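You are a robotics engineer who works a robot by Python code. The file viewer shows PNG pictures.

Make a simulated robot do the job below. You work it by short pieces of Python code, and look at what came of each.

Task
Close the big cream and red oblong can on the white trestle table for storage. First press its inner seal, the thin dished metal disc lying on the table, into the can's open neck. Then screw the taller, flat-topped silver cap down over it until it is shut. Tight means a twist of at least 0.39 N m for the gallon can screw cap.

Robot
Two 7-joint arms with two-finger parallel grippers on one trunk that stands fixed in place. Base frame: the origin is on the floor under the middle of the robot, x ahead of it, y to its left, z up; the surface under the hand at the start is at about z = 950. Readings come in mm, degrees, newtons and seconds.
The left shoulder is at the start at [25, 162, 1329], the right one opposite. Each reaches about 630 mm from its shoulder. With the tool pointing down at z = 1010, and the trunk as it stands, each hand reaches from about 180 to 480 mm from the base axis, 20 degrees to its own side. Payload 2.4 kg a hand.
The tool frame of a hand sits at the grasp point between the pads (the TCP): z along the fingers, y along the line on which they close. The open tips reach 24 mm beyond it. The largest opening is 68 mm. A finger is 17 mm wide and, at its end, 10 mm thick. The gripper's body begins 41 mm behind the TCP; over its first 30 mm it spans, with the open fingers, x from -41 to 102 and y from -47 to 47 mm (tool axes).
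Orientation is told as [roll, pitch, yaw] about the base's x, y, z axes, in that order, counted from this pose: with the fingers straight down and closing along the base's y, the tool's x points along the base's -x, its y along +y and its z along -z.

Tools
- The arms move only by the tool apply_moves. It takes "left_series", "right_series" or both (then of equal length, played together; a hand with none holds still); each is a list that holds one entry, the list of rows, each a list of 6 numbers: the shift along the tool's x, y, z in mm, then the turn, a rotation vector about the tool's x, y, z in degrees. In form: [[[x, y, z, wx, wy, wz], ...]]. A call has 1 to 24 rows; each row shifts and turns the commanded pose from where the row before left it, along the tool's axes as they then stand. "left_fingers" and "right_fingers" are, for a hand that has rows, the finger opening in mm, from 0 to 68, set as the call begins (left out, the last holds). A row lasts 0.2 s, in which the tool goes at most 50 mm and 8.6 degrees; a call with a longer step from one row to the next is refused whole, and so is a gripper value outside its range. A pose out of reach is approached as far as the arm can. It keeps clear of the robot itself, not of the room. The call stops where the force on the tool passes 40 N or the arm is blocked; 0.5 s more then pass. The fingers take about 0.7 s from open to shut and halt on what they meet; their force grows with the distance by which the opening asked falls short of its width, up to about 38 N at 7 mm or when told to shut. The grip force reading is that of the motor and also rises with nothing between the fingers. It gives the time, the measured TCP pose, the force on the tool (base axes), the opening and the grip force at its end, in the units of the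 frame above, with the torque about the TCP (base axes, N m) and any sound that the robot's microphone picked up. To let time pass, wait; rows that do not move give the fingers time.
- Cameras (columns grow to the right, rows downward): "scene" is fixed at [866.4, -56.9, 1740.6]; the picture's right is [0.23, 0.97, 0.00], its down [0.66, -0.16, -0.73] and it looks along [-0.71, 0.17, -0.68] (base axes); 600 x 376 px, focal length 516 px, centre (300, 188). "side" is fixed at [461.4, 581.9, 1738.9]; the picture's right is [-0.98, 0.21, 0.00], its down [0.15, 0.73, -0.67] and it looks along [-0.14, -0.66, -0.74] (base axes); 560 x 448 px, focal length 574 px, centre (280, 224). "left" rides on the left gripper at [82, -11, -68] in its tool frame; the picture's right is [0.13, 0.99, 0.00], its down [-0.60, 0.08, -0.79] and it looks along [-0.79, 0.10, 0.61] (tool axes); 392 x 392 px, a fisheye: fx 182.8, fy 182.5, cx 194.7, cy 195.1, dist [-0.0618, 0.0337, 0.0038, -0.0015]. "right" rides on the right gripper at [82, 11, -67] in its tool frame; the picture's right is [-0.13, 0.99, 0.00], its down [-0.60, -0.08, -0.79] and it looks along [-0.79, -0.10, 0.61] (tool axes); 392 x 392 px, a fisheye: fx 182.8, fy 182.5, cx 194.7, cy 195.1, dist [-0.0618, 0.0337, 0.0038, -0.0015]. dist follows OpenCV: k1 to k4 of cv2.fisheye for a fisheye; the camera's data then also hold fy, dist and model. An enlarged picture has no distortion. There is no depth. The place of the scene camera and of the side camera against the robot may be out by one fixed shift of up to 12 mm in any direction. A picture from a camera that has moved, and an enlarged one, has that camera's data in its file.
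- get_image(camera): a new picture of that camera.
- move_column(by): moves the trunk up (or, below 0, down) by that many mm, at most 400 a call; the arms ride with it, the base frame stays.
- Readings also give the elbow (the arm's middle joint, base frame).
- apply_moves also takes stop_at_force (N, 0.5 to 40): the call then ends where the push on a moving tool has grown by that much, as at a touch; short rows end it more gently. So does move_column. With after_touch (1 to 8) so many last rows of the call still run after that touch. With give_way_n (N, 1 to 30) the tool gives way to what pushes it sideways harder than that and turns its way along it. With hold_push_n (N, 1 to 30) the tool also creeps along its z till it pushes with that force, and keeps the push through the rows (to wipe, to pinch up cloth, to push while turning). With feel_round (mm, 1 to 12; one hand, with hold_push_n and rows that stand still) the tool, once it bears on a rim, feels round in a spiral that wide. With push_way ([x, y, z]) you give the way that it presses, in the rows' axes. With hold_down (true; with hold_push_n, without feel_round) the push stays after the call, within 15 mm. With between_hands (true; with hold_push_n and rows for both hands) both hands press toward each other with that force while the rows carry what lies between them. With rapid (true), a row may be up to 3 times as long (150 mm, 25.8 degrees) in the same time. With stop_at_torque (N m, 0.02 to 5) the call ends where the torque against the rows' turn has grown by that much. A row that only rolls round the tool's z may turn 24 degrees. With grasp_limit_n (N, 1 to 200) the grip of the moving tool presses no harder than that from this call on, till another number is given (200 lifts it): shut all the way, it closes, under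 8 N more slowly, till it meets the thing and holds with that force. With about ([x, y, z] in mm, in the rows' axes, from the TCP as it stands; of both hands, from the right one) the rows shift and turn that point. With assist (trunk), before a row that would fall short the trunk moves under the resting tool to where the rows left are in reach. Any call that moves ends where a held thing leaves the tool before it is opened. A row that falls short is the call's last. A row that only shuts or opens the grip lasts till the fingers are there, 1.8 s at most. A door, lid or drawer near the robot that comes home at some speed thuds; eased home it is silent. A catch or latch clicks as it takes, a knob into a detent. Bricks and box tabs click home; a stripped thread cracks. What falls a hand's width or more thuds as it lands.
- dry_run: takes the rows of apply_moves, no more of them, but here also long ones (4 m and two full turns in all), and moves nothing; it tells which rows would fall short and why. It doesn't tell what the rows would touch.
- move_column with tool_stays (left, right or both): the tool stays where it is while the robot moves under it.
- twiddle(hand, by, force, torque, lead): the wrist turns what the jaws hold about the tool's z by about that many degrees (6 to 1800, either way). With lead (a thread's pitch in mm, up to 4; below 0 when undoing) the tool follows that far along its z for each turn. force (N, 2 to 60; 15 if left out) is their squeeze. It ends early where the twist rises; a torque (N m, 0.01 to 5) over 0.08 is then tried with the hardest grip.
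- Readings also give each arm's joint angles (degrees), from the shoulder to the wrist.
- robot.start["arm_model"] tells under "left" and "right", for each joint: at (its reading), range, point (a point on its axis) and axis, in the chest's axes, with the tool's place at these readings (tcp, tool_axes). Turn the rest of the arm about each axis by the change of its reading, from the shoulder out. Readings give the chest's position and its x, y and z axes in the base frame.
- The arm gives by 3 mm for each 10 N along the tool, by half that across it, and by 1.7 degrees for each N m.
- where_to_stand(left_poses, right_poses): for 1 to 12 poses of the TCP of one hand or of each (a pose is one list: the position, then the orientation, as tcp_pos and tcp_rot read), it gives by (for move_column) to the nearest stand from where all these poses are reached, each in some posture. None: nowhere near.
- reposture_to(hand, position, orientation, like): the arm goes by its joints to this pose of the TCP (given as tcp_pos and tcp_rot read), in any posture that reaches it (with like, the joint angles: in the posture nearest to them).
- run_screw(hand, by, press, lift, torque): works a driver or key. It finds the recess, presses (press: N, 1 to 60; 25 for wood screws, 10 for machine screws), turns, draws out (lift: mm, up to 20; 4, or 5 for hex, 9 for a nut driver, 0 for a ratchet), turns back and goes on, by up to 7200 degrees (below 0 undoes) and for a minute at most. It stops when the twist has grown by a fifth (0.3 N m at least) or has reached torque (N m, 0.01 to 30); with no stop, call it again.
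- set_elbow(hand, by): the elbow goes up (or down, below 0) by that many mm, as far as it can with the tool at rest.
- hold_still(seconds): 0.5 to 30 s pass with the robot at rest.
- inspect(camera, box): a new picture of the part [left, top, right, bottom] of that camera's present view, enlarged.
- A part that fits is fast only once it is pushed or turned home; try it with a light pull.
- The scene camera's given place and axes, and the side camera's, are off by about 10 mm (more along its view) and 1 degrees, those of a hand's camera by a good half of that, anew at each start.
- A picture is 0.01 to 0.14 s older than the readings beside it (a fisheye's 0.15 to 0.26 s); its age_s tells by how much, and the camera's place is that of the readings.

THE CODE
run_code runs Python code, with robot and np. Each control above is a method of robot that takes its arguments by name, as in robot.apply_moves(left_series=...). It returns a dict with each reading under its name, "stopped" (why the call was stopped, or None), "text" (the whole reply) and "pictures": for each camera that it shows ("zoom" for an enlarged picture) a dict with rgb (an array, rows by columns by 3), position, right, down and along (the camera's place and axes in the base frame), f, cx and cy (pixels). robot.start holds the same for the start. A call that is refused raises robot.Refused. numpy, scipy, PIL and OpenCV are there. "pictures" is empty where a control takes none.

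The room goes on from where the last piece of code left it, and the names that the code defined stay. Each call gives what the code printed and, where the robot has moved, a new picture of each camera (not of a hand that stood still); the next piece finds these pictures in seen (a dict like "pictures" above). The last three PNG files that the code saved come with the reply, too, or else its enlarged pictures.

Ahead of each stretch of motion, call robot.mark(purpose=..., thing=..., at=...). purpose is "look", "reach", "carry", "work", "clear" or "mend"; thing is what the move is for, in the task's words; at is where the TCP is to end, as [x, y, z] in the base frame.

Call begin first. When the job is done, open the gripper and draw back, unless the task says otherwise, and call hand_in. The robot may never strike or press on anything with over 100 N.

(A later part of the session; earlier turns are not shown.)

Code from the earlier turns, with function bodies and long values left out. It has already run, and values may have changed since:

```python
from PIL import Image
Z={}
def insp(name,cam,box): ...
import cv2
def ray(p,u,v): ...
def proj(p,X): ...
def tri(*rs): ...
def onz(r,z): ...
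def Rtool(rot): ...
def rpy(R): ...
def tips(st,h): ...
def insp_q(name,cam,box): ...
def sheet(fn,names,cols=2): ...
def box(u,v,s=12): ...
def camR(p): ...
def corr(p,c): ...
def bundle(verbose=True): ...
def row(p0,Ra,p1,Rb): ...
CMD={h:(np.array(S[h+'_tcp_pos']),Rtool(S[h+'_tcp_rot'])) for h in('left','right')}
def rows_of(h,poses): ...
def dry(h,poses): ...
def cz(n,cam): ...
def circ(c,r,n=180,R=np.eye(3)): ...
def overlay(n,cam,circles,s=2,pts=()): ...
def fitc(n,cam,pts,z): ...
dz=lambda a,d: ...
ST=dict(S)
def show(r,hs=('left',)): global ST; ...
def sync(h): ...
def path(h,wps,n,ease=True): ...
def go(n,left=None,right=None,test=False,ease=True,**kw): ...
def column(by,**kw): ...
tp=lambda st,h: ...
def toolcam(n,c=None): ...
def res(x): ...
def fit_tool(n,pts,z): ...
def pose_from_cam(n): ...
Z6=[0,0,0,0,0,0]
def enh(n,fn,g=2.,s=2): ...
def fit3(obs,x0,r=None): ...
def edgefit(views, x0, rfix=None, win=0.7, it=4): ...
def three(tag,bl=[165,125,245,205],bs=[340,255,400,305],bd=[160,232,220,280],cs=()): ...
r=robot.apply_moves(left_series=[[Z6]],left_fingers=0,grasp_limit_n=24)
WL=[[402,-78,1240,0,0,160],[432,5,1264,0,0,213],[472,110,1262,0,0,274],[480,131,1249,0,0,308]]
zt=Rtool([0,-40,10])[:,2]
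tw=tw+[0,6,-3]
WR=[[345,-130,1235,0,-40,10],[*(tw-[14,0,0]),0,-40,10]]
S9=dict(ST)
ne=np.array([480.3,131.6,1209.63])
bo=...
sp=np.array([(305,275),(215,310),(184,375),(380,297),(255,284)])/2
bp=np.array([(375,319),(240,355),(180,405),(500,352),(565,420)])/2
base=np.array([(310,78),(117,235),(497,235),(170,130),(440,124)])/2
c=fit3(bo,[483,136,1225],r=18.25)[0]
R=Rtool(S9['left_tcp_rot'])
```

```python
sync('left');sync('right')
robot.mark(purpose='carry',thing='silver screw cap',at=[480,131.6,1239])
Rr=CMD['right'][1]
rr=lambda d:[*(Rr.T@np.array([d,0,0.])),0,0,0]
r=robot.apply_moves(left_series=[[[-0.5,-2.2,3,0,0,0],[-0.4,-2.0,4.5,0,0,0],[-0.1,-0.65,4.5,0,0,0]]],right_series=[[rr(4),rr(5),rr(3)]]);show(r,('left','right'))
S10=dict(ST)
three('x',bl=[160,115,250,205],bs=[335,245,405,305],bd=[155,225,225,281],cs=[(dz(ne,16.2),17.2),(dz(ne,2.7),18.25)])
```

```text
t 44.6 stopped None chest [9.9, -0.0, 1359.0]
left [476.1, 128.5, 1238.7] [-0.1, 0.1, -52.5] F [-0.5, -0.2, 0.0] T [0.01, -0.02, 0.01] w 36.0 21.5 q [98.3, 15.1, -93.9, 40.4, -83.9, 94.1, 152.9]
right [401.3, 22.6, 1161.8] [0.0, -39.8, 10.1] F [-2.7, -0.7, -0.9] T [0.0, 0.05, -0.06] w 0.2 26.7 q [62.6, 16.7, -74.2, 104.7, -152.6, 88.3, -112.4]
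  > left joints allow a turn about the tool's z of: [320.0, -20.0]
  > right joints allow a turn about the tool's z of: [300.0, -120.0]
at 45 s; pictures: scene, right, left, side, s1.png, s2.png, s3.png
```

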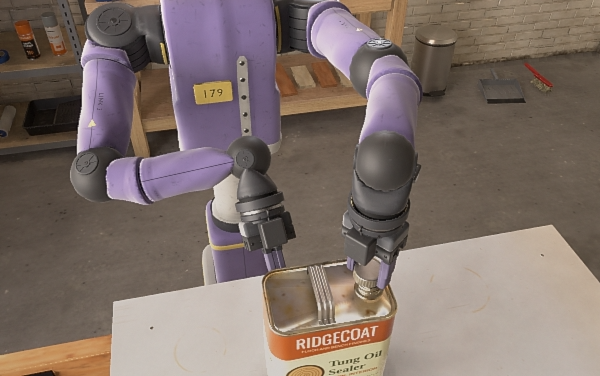

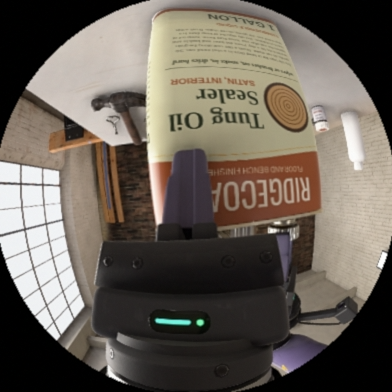

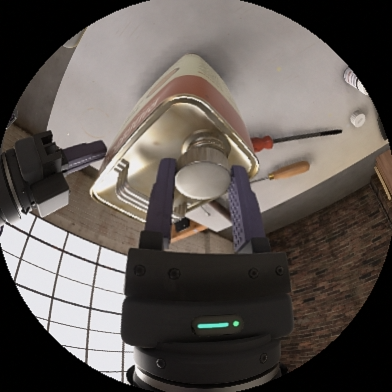

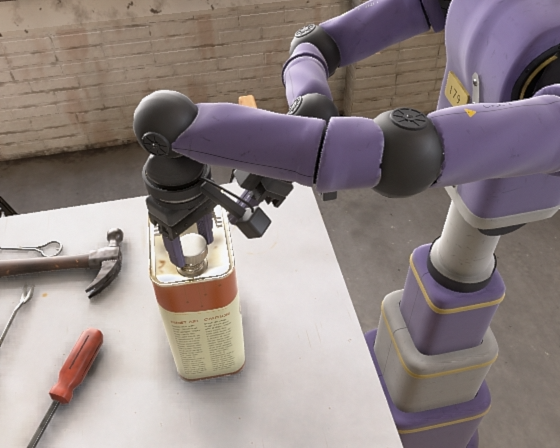

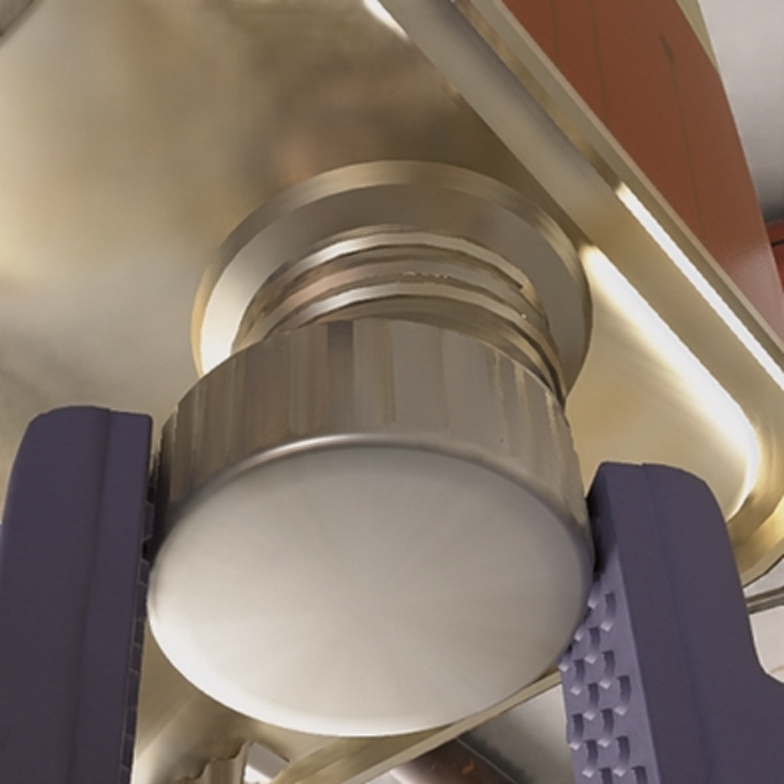

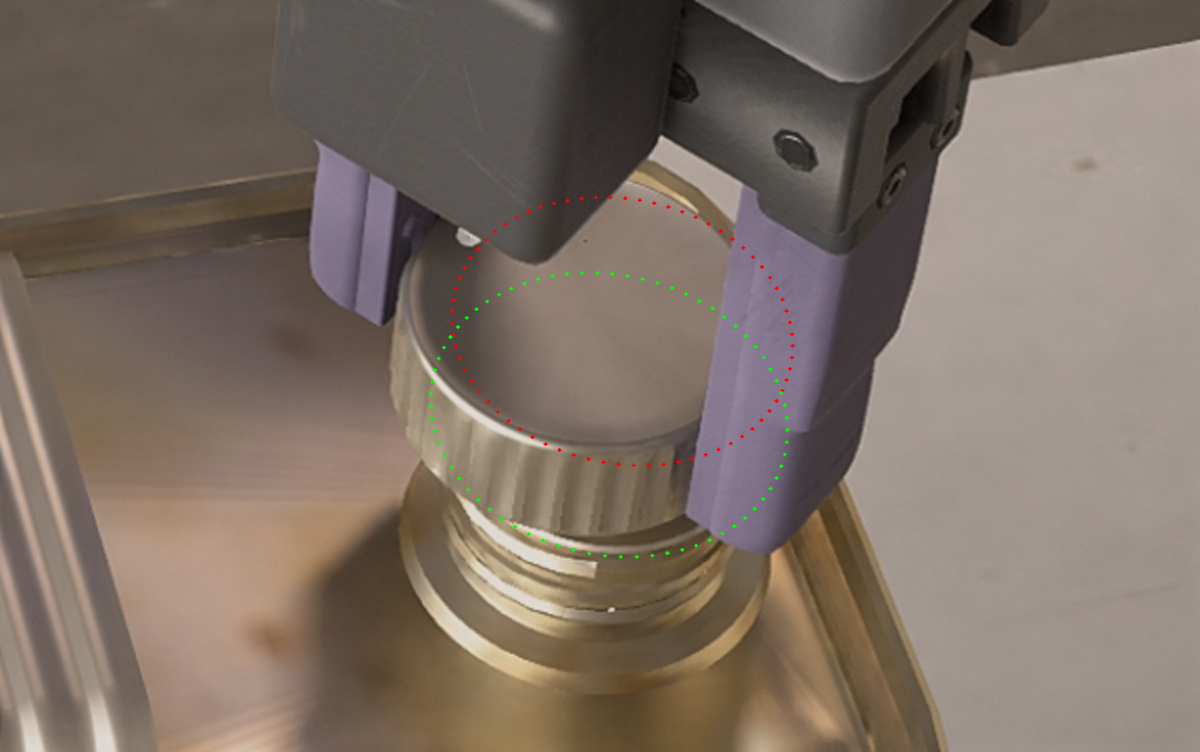

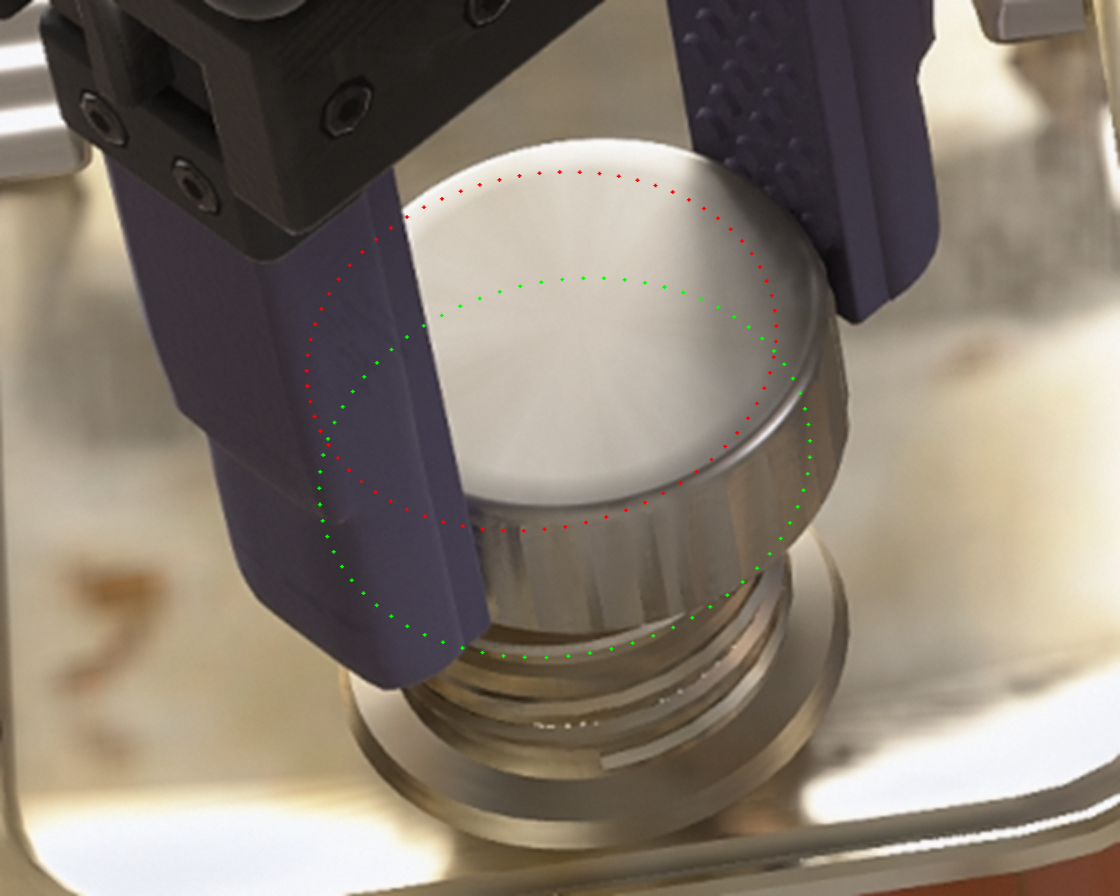

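```python
bo=[('x2','scene',np.array([(408,442),(460,497),(530,528),(590,536),(660,528)])/2),('x3','side',np.array([(495,626),(570,634),(660,622),(750,584),(820,514),(848,430)])/2)]
c,e=fit3(bo,[477,128,1212],r=18.25);print(c,e)
R=Rtool(S10['left_tcp_rot']); print(R.T@(ne-c[:3]))
base=np.array([(395,160),(193,318),(593,315),(250,212),(535,207)])/2
for z in (46,47,48): print('base',z,fit_tool('x1',base,z))
def shift(a,b,bx):
    x0,y0,x1,y1=bx;A=Z[a]['rgb'][y0:y1,x0:x1].astype(np.float32).mean(2);B=Z[b]['rgb'][y0:y1,x0:x1].astype(np.float32).mean(2)
    return cv2.findTransformECC(A,B,np.eye(2,3,dtype=np.float32),cv2.MOTION_TRANSLATION)[1][:,2]
print(shift('w2','x2',(215,285,390,350)),shift('w3','x3',(220,345,430,430)))
insp_q('x4','left',[70,120,130,180]);enh('x4','s1.png',1.2)
print(pose_from_cam('x1'))
```

```text
[ 476.99  129.28 1211.45   12.  ] 0.5396671306029077
[-0.18  4.04  1.82]
base 46 (array([ 0.34,  2.96, 18.83]), array([ 0.05, -0.1 ,  0.12,  0.13, -0.2 ]))
base 47 (array([-0.43,  3.14, 19.01]), array([ 0.05, -0.1 ,  0.12,  0.13, -0.2 ]))
base 48 (array([-1.21,  3.32, 19.18]), array([ 0.05, -0.1 ,  0.12,  0.13, -0.2 ]))
[-0.48  0.95] [ 0.53 -0.89]
(array([ 477.52,  127.95, 1237.66]), array([  0.  ,   0.03, -52.43]))
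at 45 s; pictures: s1.png
```

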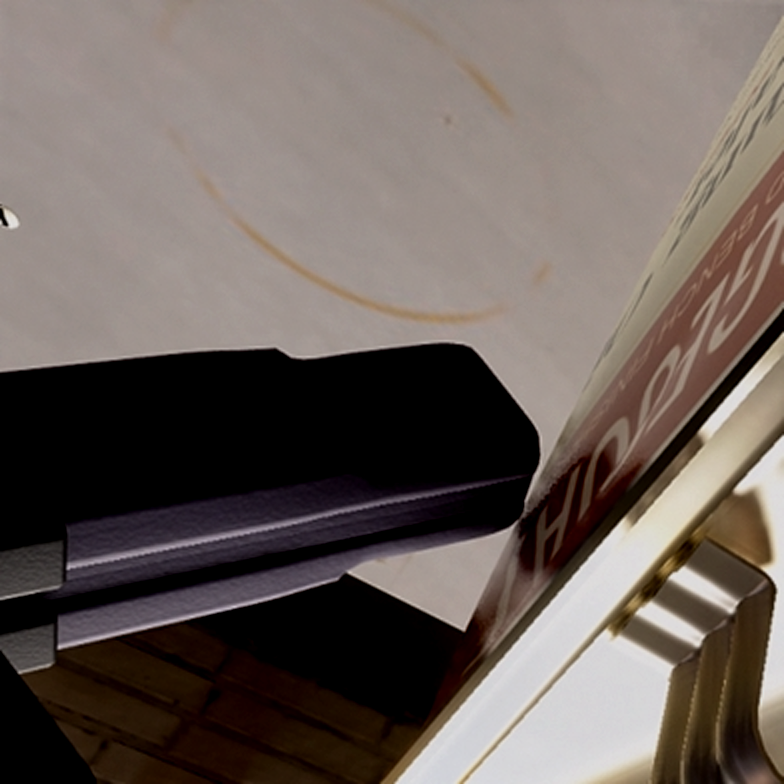

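```python
r=robot.apply_moves(left_series=[[[0,1.4,0,0,0,0],[0,1.3,0.3,0,0,0]]]);show(r,('left','right'))
S11=dict(ST)
three('y',bl=[160,115,250,205],bs=[335,245,405,305],bd=[155,225,225,281],cs=[(dz(ne,15.2),17.2),(dz(ne,1.7),18.25)])
print(shift('x1','y1',(95,70,300,140)))
```

```text
t 45.4 stopped None chest [10.0, -0.0, 1359.0]
left [478.9, 130.9, 1238.5] [-0.2, 0.1, -52.3] F [0.2, -0.8, -0.2] T [-0.01, 0.0, 0.0] w 36.0 21.3 q [98.2, 13.6, -94.0, 36.8, -84.0, 94.2, 150.8]
right [401.3, 22.6, 1161.8] [0.0, -39.8, 10.1] F [-2.8, -1.5, -0.3] T [0.0, 0.03, -0.03] w 0.2 27.3 q [62.6, 16.7, -74.2, 104.7, -152.6, 88.4, -112.4]
  > left joints allow a turn about the tool's z of: [320.0, -20.0]
[-6.73 -3.11]
at 45 s; pictures: scene, left, side, s1.png, s2.png, s3.png
```

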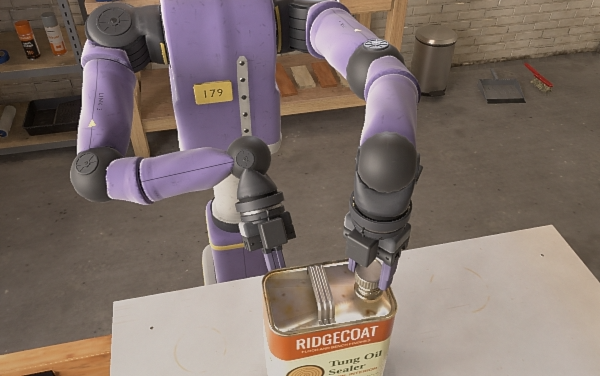

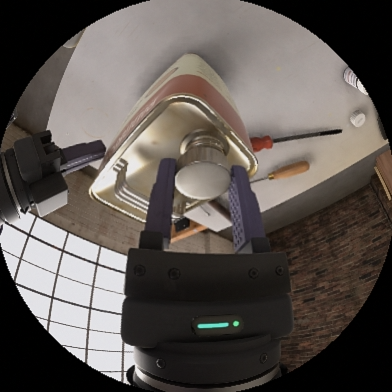

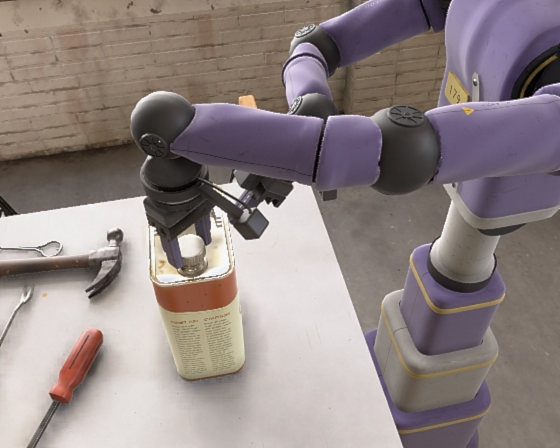

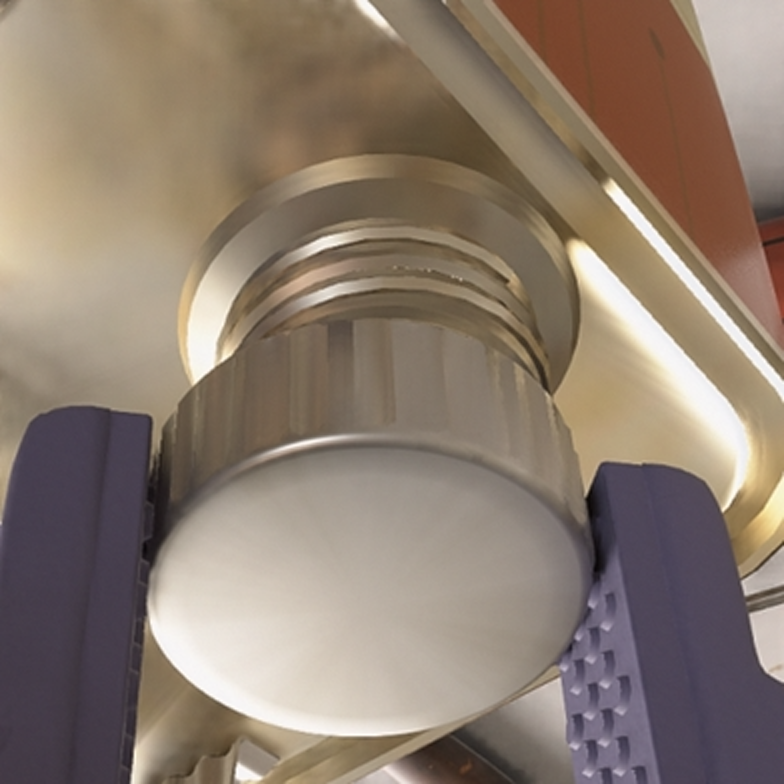

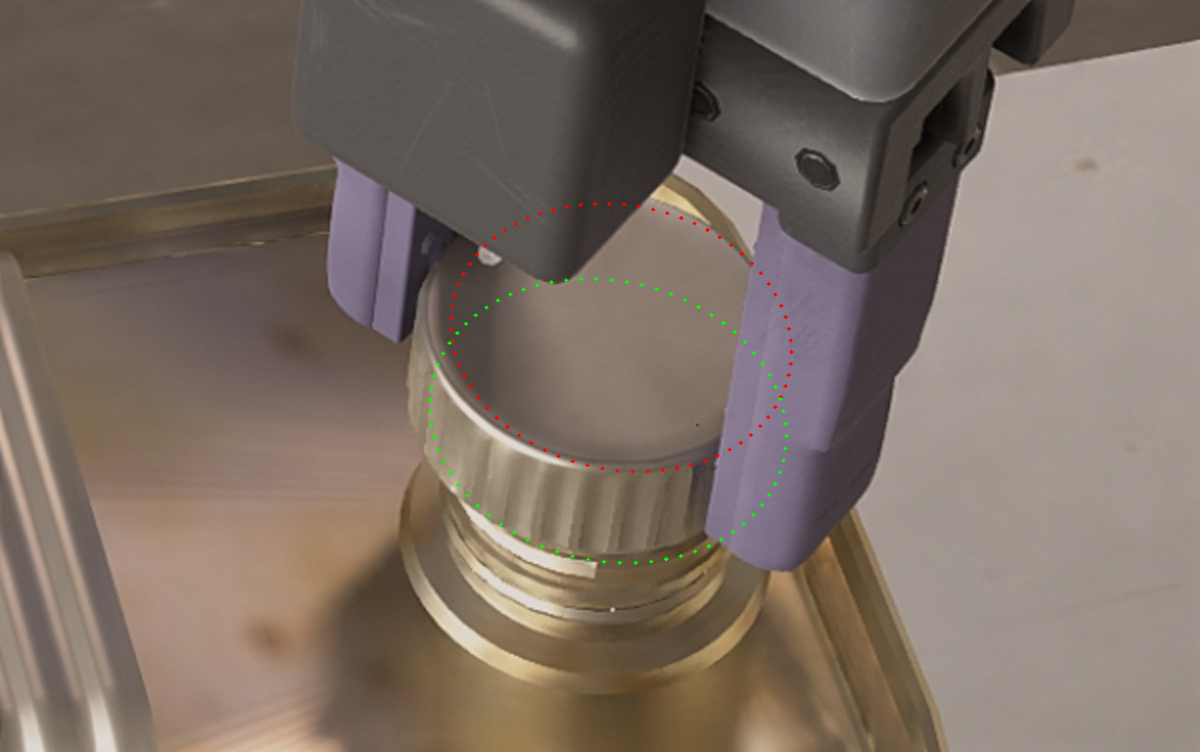

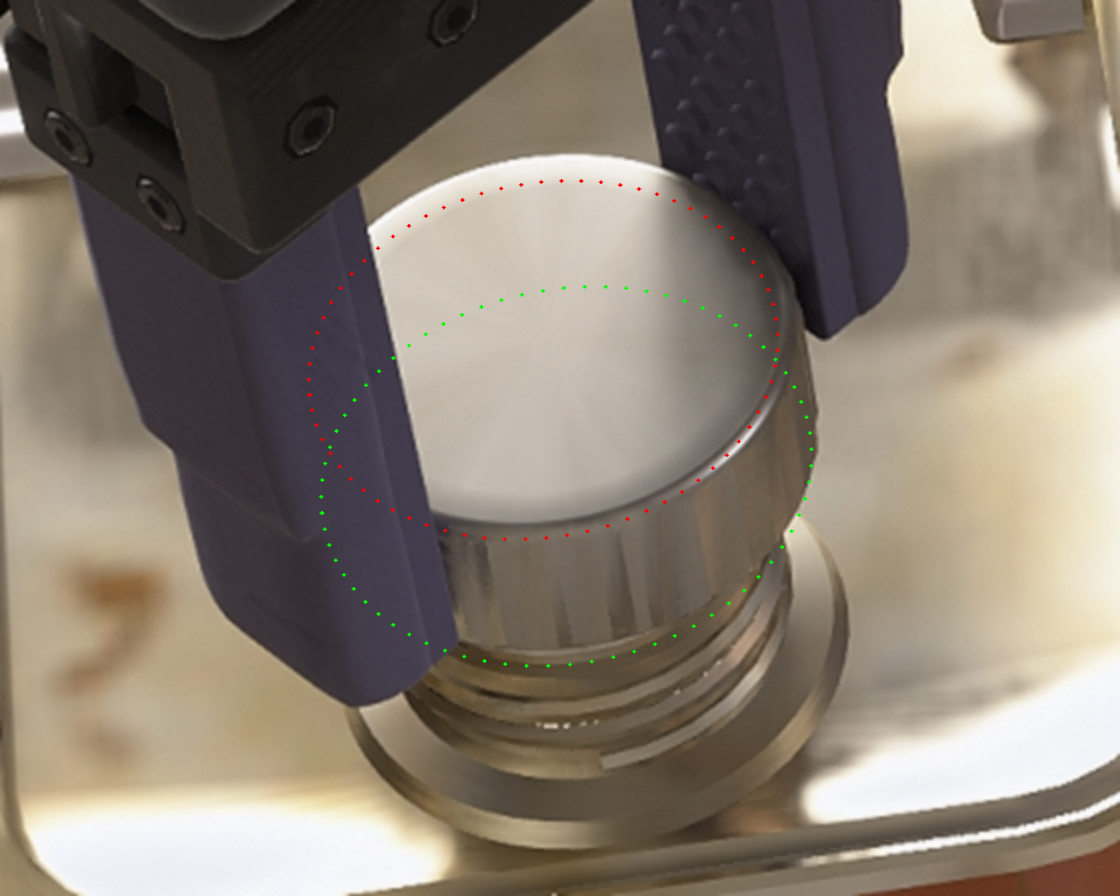

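```python
robot.mark(purpose='carry',thing='silver screw cap',at=[480,131.6,1229])
r=robot.apply_moves(left_series=[[[0.7,1.55,0,0,0,0],[0,0,0.8,0,0,0]]+[[0,0,1.5,0,0,0]]*10],stop_at_force=5);show(r,('left','right'))
S12=dict(ST)
three('z',bl=[160,115,250,205],bs=[335,245,405,305],bd=[155,225,225,281],cs=[(dz(ne,7),17.2),(dz(ne,-6.5),18.25)])
```

```text
t 47.9 stopped stopped in row 10 (left hand): the force on the tool changed by as much as was asked; the commanded pose now lies on the row's line, as far along as the tool got chest [10.2, -0.0, 1359.0]
left [480.0, 132.3, 1232.0] [0.0, 0.1, -52.4] F [-1.2, -0.5, 2.2] T [0.04, -0.06, 0.01] w 36.0 21.5 q [97.2, 14.1, -94.2, 37.6, -84.3, 93.1, 151.0]
right [401.7, 22.7, 1161.9] [-0.1, -40.0, 10.0] F [-0.3, -1.3, -0.1] T [0.01, 0.02, -0.02] w 0.2 27.2 q [62.6, 16.7, -74.2, 104.7, -152.7, 88.2, -112.4]
  > left joints allow a turn about the tool's z of: [320.0, -20.0]
  > stopped in row 10 (left hand): the force on the tool changed by as much as was asked; the commanded pose now lies on the row's line, as far along as the tool got
at 48 s; pictures: scene, left, side, s1.png, s2.png, s3.png
```

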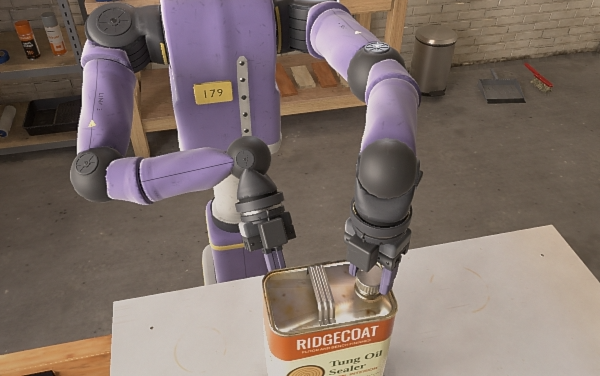

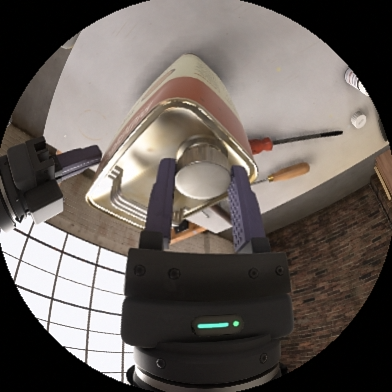

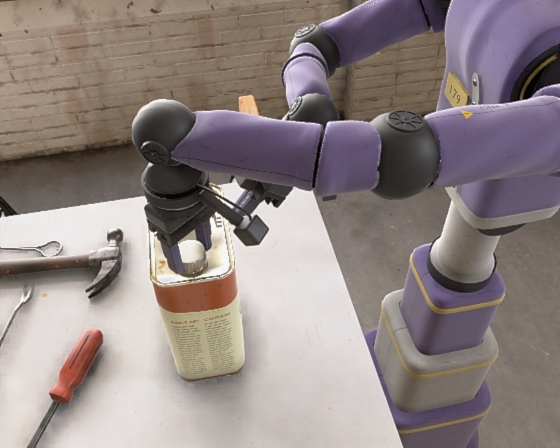

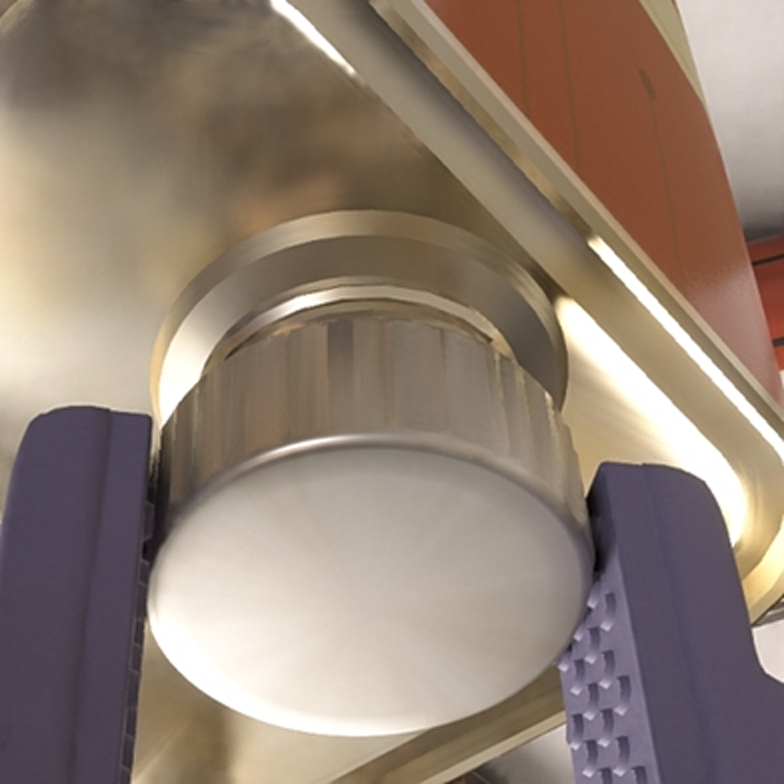

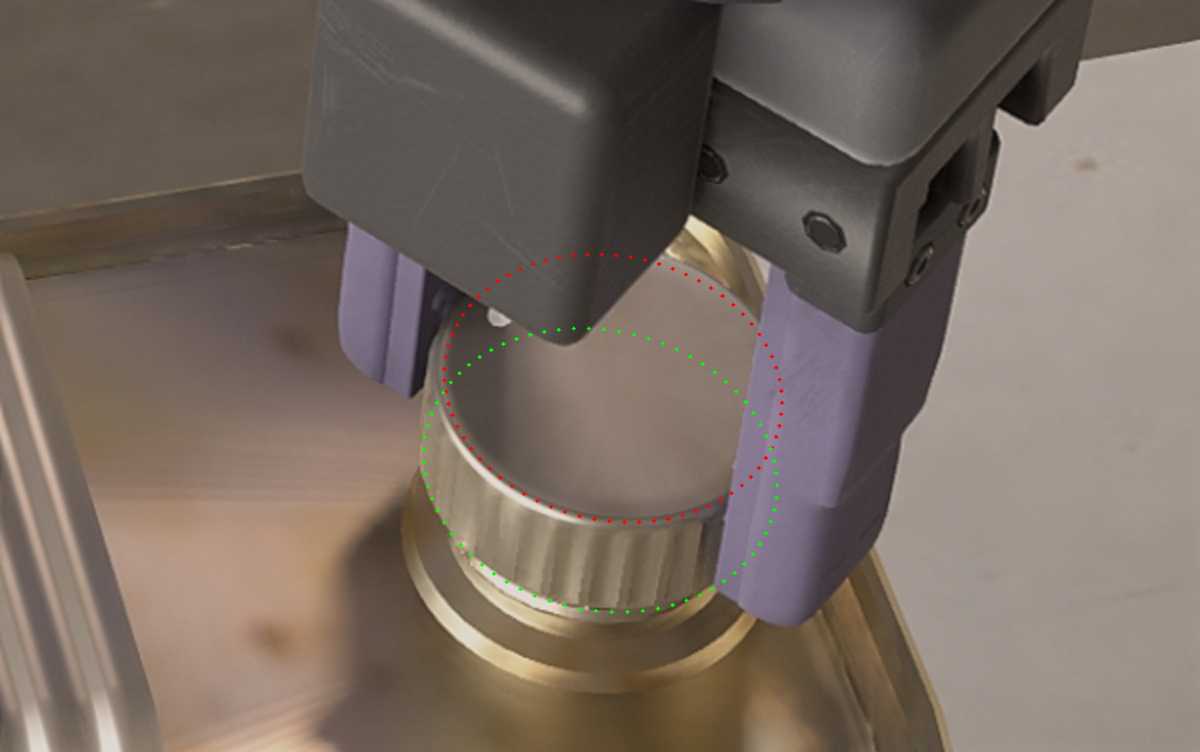

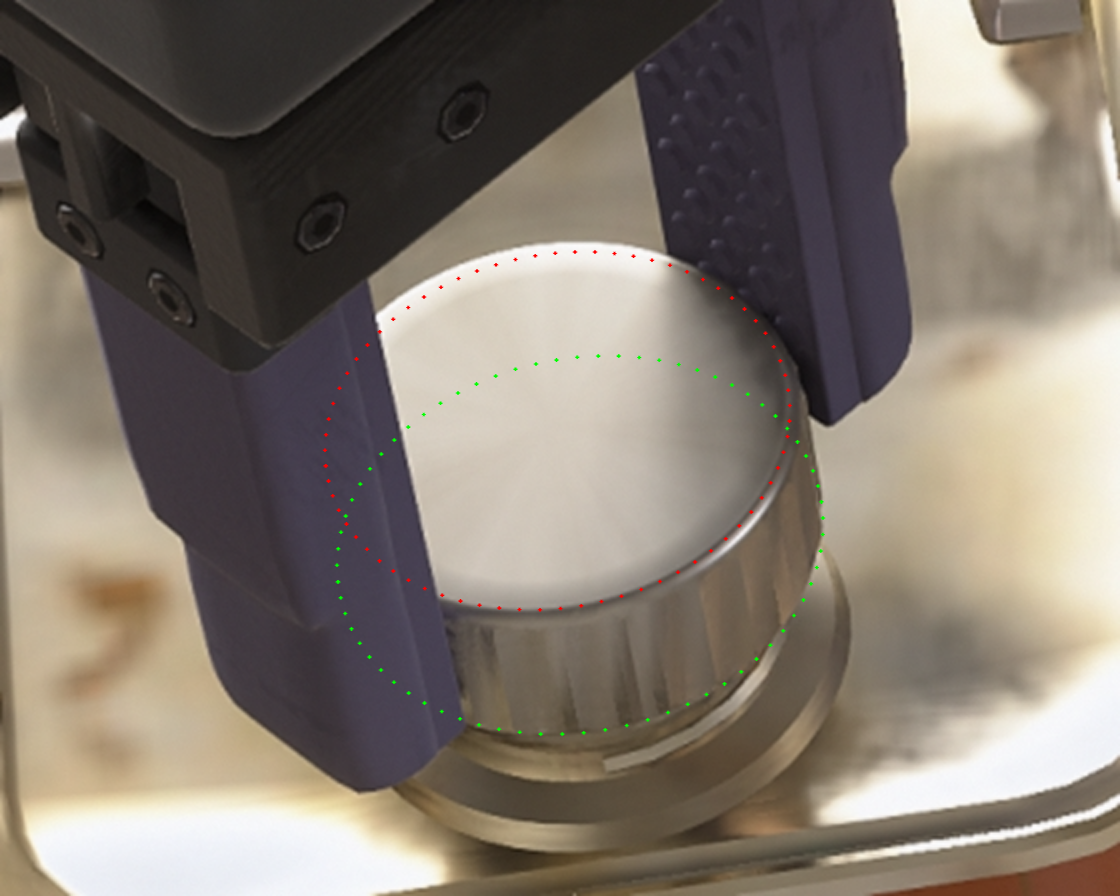

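```python
robot.mark(purpose='work',thing='silver screw cap',at=[480,132,1227])
rows=[[0,0,0,0,0,a] for a in [8,14]+[18]*15+[14,8]]
print(robot.dry_run(left_series=[rows])['text'])
r=robot.apply_moves(left_series=[rows],hold_push_n=5,stop_at_torque=0.2);show(r,('left','right'))
S13=dict(ST)
three('A',bl=[160,115,250,205],bs=[335,245,405,305],bd=[155,225,225,281],cs=[(dz(ne,3.5),17.2),(dz(ne,-10),18.25)])
```

```text
every row is in reach
t 52.1 stopped None chest [9.9, -0.4, 1359.1]
left [479.3, 132.0, 1227.2] [-0.2, 0.2, -6.2] F [-1.7, -0.8, 3.7] T [-0.26, -0.06, 0.05] w 36.0 20.9 q [95.5, 14.1, -90.0, 37.4, -88.0, 94.2, -162.9]
right [401.7, 22.4, 1161.9] [-0.1, -40.0, 10.0] F [0.1, 0.3, 0.9] T [0.01, 0.0, 0.01] w 0.2 26.6 q [62.6, 16.7, -74.2, 104.6, -152.7, 88.2, -112.4]
  > left joints allow a turn about the tool's z of: [10.0, -330.0]
at 52 s; pictures: scene, left, side, s1.png, s2.png, s3.png
```

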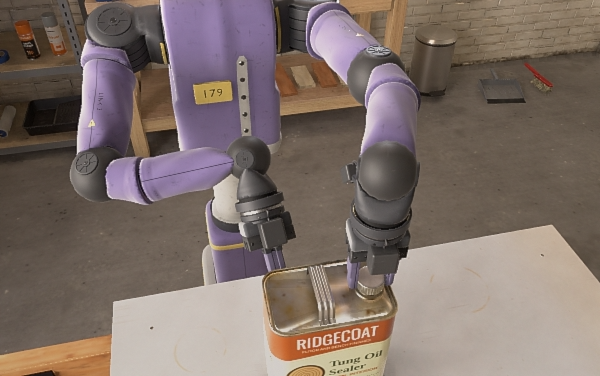

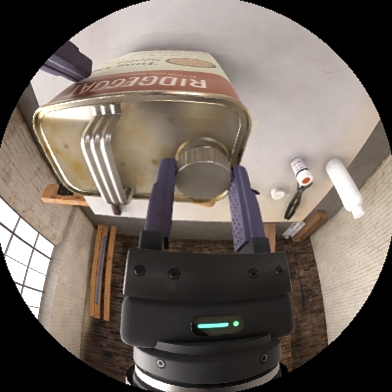

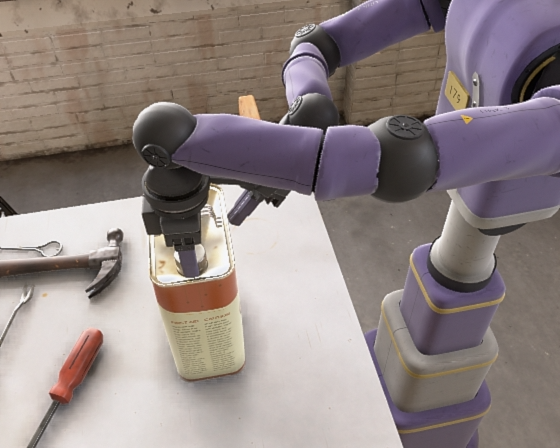

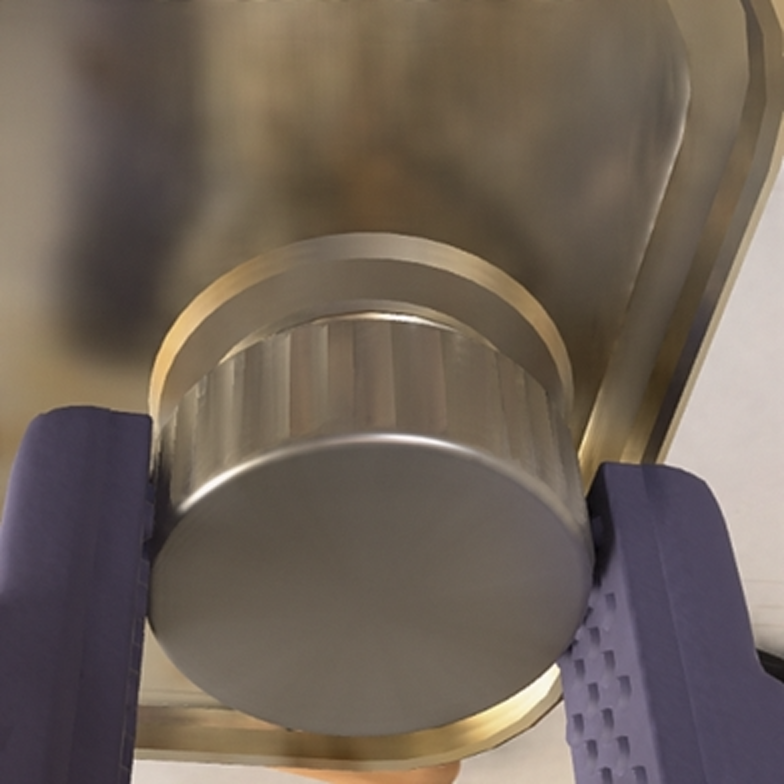

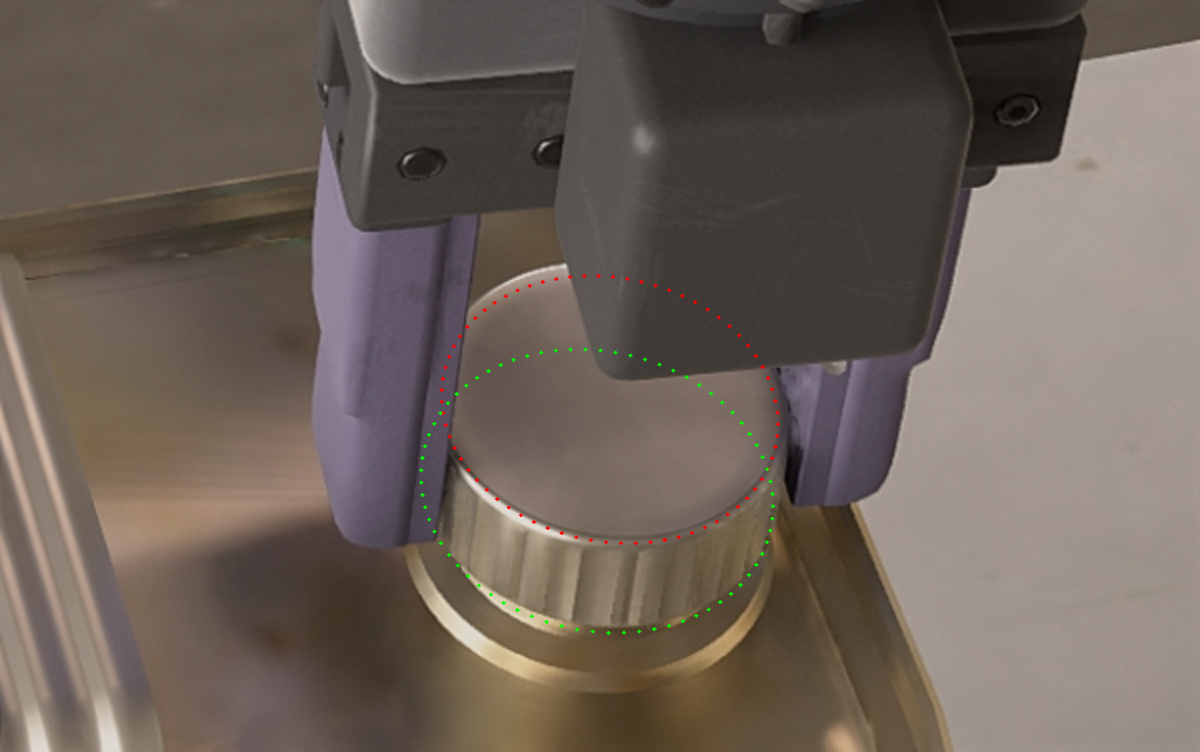

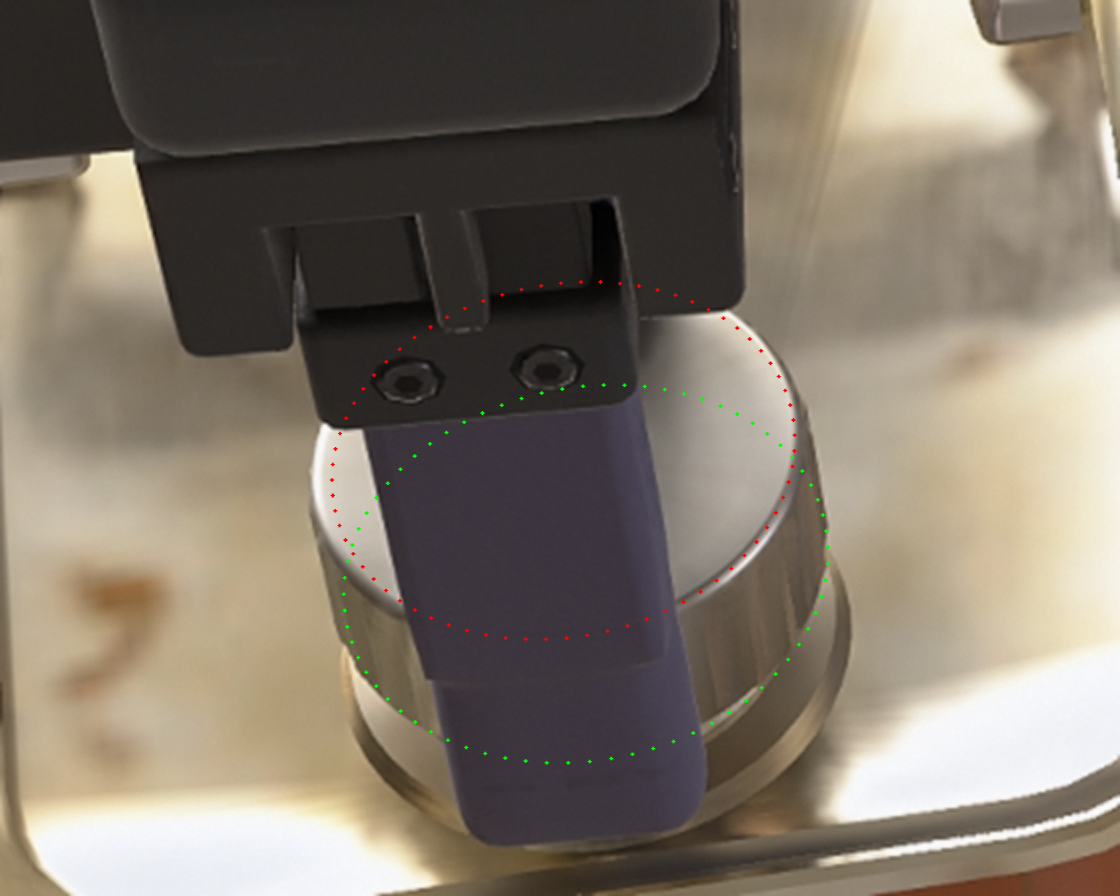

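```python
robot.mark(purpose='work',thing='silver screw cap',at=[480,132,1228])
r=robot.apply_moves(left_series=[[Z6]],left_fingers=44);show(r)
angs=[12,20]+[24]*11+[18,8]
rows=[[0,0,-1.0 if i<2 else 0,0,0,-a] for i,a in enumerate(angs)]
print(sum(angs),robot.dry_run(left_series=[rows])['text'])
assert r['left_gripper_width']>41
r=robot.apply_moves(left_series=[rows]);show(r,('left','right'))
S14=dict(ST)
three('B',bl=[160,115,250,205],bs=[335,245,405,305],bd=[155,225,225,281],cs=[(dz(ne,4.5),17.2),(dz(ne,-9),18.25)])
```

```text
t 53.7 stopped None chest [10.3, 0.1, 1358.9]
left [480.8, 131.8, 1227.3] [-0.4, 0.3, -6.2] F [-0.2, 1.0, 0.7] T [-0.01, 0.04, 0.02] w 43.9 0.1 q [95.6, 14.2, -89.9, 37.4, -87.8, 94.3, -163.0]
  > left joints allow a turn about the tool's z of: [10.0, -330.0]
322 every row is in reach
t 57.1 stopped None chest [10.3, 0.3, 1358.9]
left [480.4, 132.0, 1226.8] [0.2, 0.1, -43.9] F [-0.5, 0.4, 0.0] T [0.02, 0.02, 0.02] w 43.9 0.0 q [96.0, 14.8, -91.1, 39.2, -87.3, 93.6, 160.4]
right [403.0, 23.1, 1162.3] [-0.2, -40.0, 10.0] F [-0.5, 0.6, -0.6] T [0.03, -0.02, 0.02] w 0.2 27.1 q [62.6, 16.8, -74.2, 104.9, -152.7, 88.4, -112.3]
  > left joints allow a turn about the tool's z of: [330.0, -10.0]
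at 57 s; pictures: scene, left, side, s1.png, s2.png, s3.png
```

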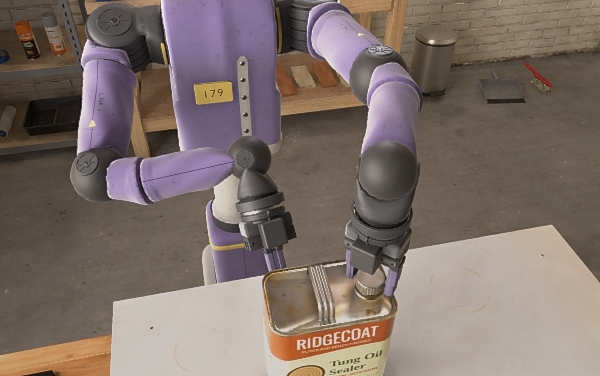

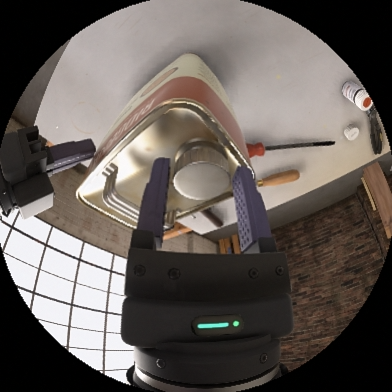

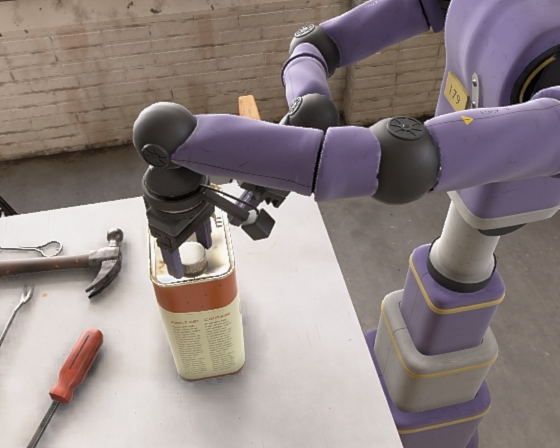

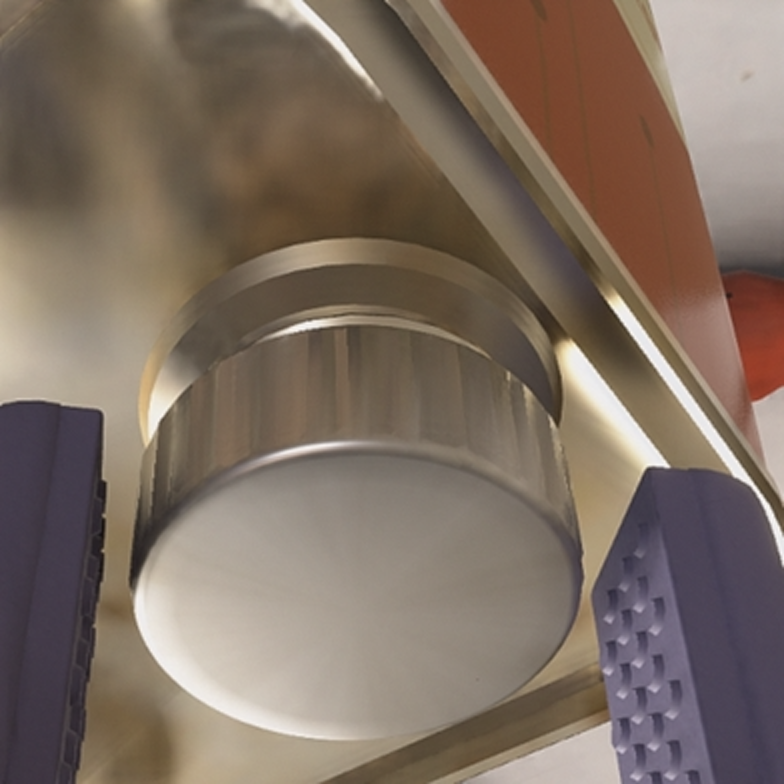

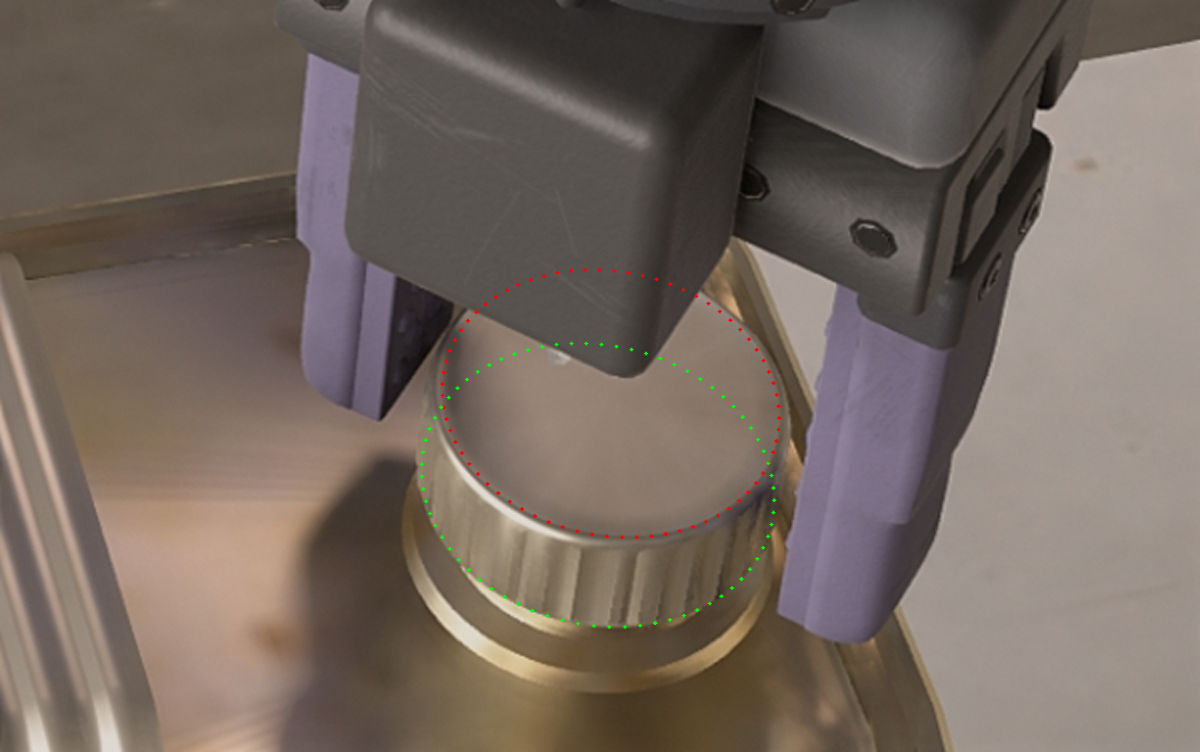

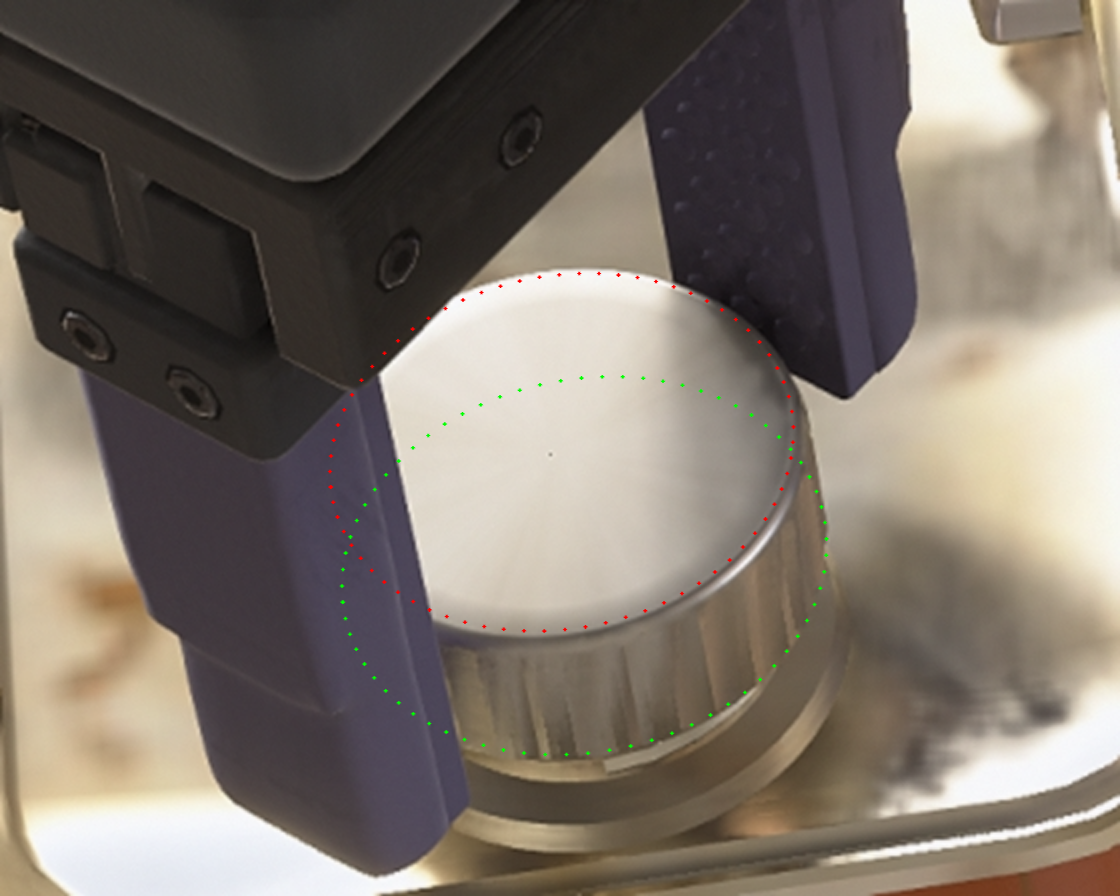

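```python
robot.mark(purpose='work',thing='silver screw cap',at=[480,131.5,1224])
r=robot.apply_moves(left_series=[[[0,-1.1,0,0,0,0],Z6,Z6]],left_fingers=0,grasp_limit_n=28);show(r)
assert r['left_gripper_width']<37.5
rows=[[0,0,0,0,0,a] for a in [8]+[13.5]*23]
print(robot.dry_run(left_series=[rows])['text'])
r=robot.apply_moves(left_series=[rows],hold_push_n=4,stop_at_torque=0.18);show(r,('left','right'))
S15=dict(ST)
three('D',bl=[160,115,250,205],bs=[335,245,405,305],bd=[155,225,225,281],cs=[(dz(ne,1.5),17.2),(dz(ne,-12),18.25)])
```

```text
t 58.1 stopped None chest [10.3, 0.5, 1358.9]
left [479.8, 130.8, 1228.5] [0.1, 0.1, -44.3] F [0.0, 1.1, 2.3] T [0.03, -0.01, 0.03] w 36.4 22.2 q [96.0, 14.7, -91.1, 39.0, -87.3, 93.8, 160.1]
  > left joints allow a turn about the tool's z of: [330.0, -10.0]
every row is in reach
t 60.7 stopped stopped in row 11 (left hand): the torque grew by the amount asked; the commanded pose is now the measured one chest [10.5, 0.4, 1358.9]
left [478.8, 132.8, 1225.6] [0.1, 0.0, -161.8] F [-1.5, -0.5, -0.3] T [-0.03, 0.01, -0.09] w 36.4 22.7 q [95.5, 15.4, -89.9, 40.4, -88.2, 93.9, 43.1]
right [403.5, 23.1, 1162.3] [-0.2, -40.0, 10.0] F [-0.1, -0.7, 0.7] T [-0.02, 0.04, 0.01] w 0.2 27.4 q [62.6, 16.8, -74.2, 104.8, -152.7, 88.3, -112.3]
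  > left joints allow a turn about the tool's z of: [210.0, -130.0]
  > stopped in row 11 (left hand): the torque grew by the amount asked; the commanded pose is now the measured one
at 61 s; pictures: scene, left, side, s1.png, s2.png, s3.png
```

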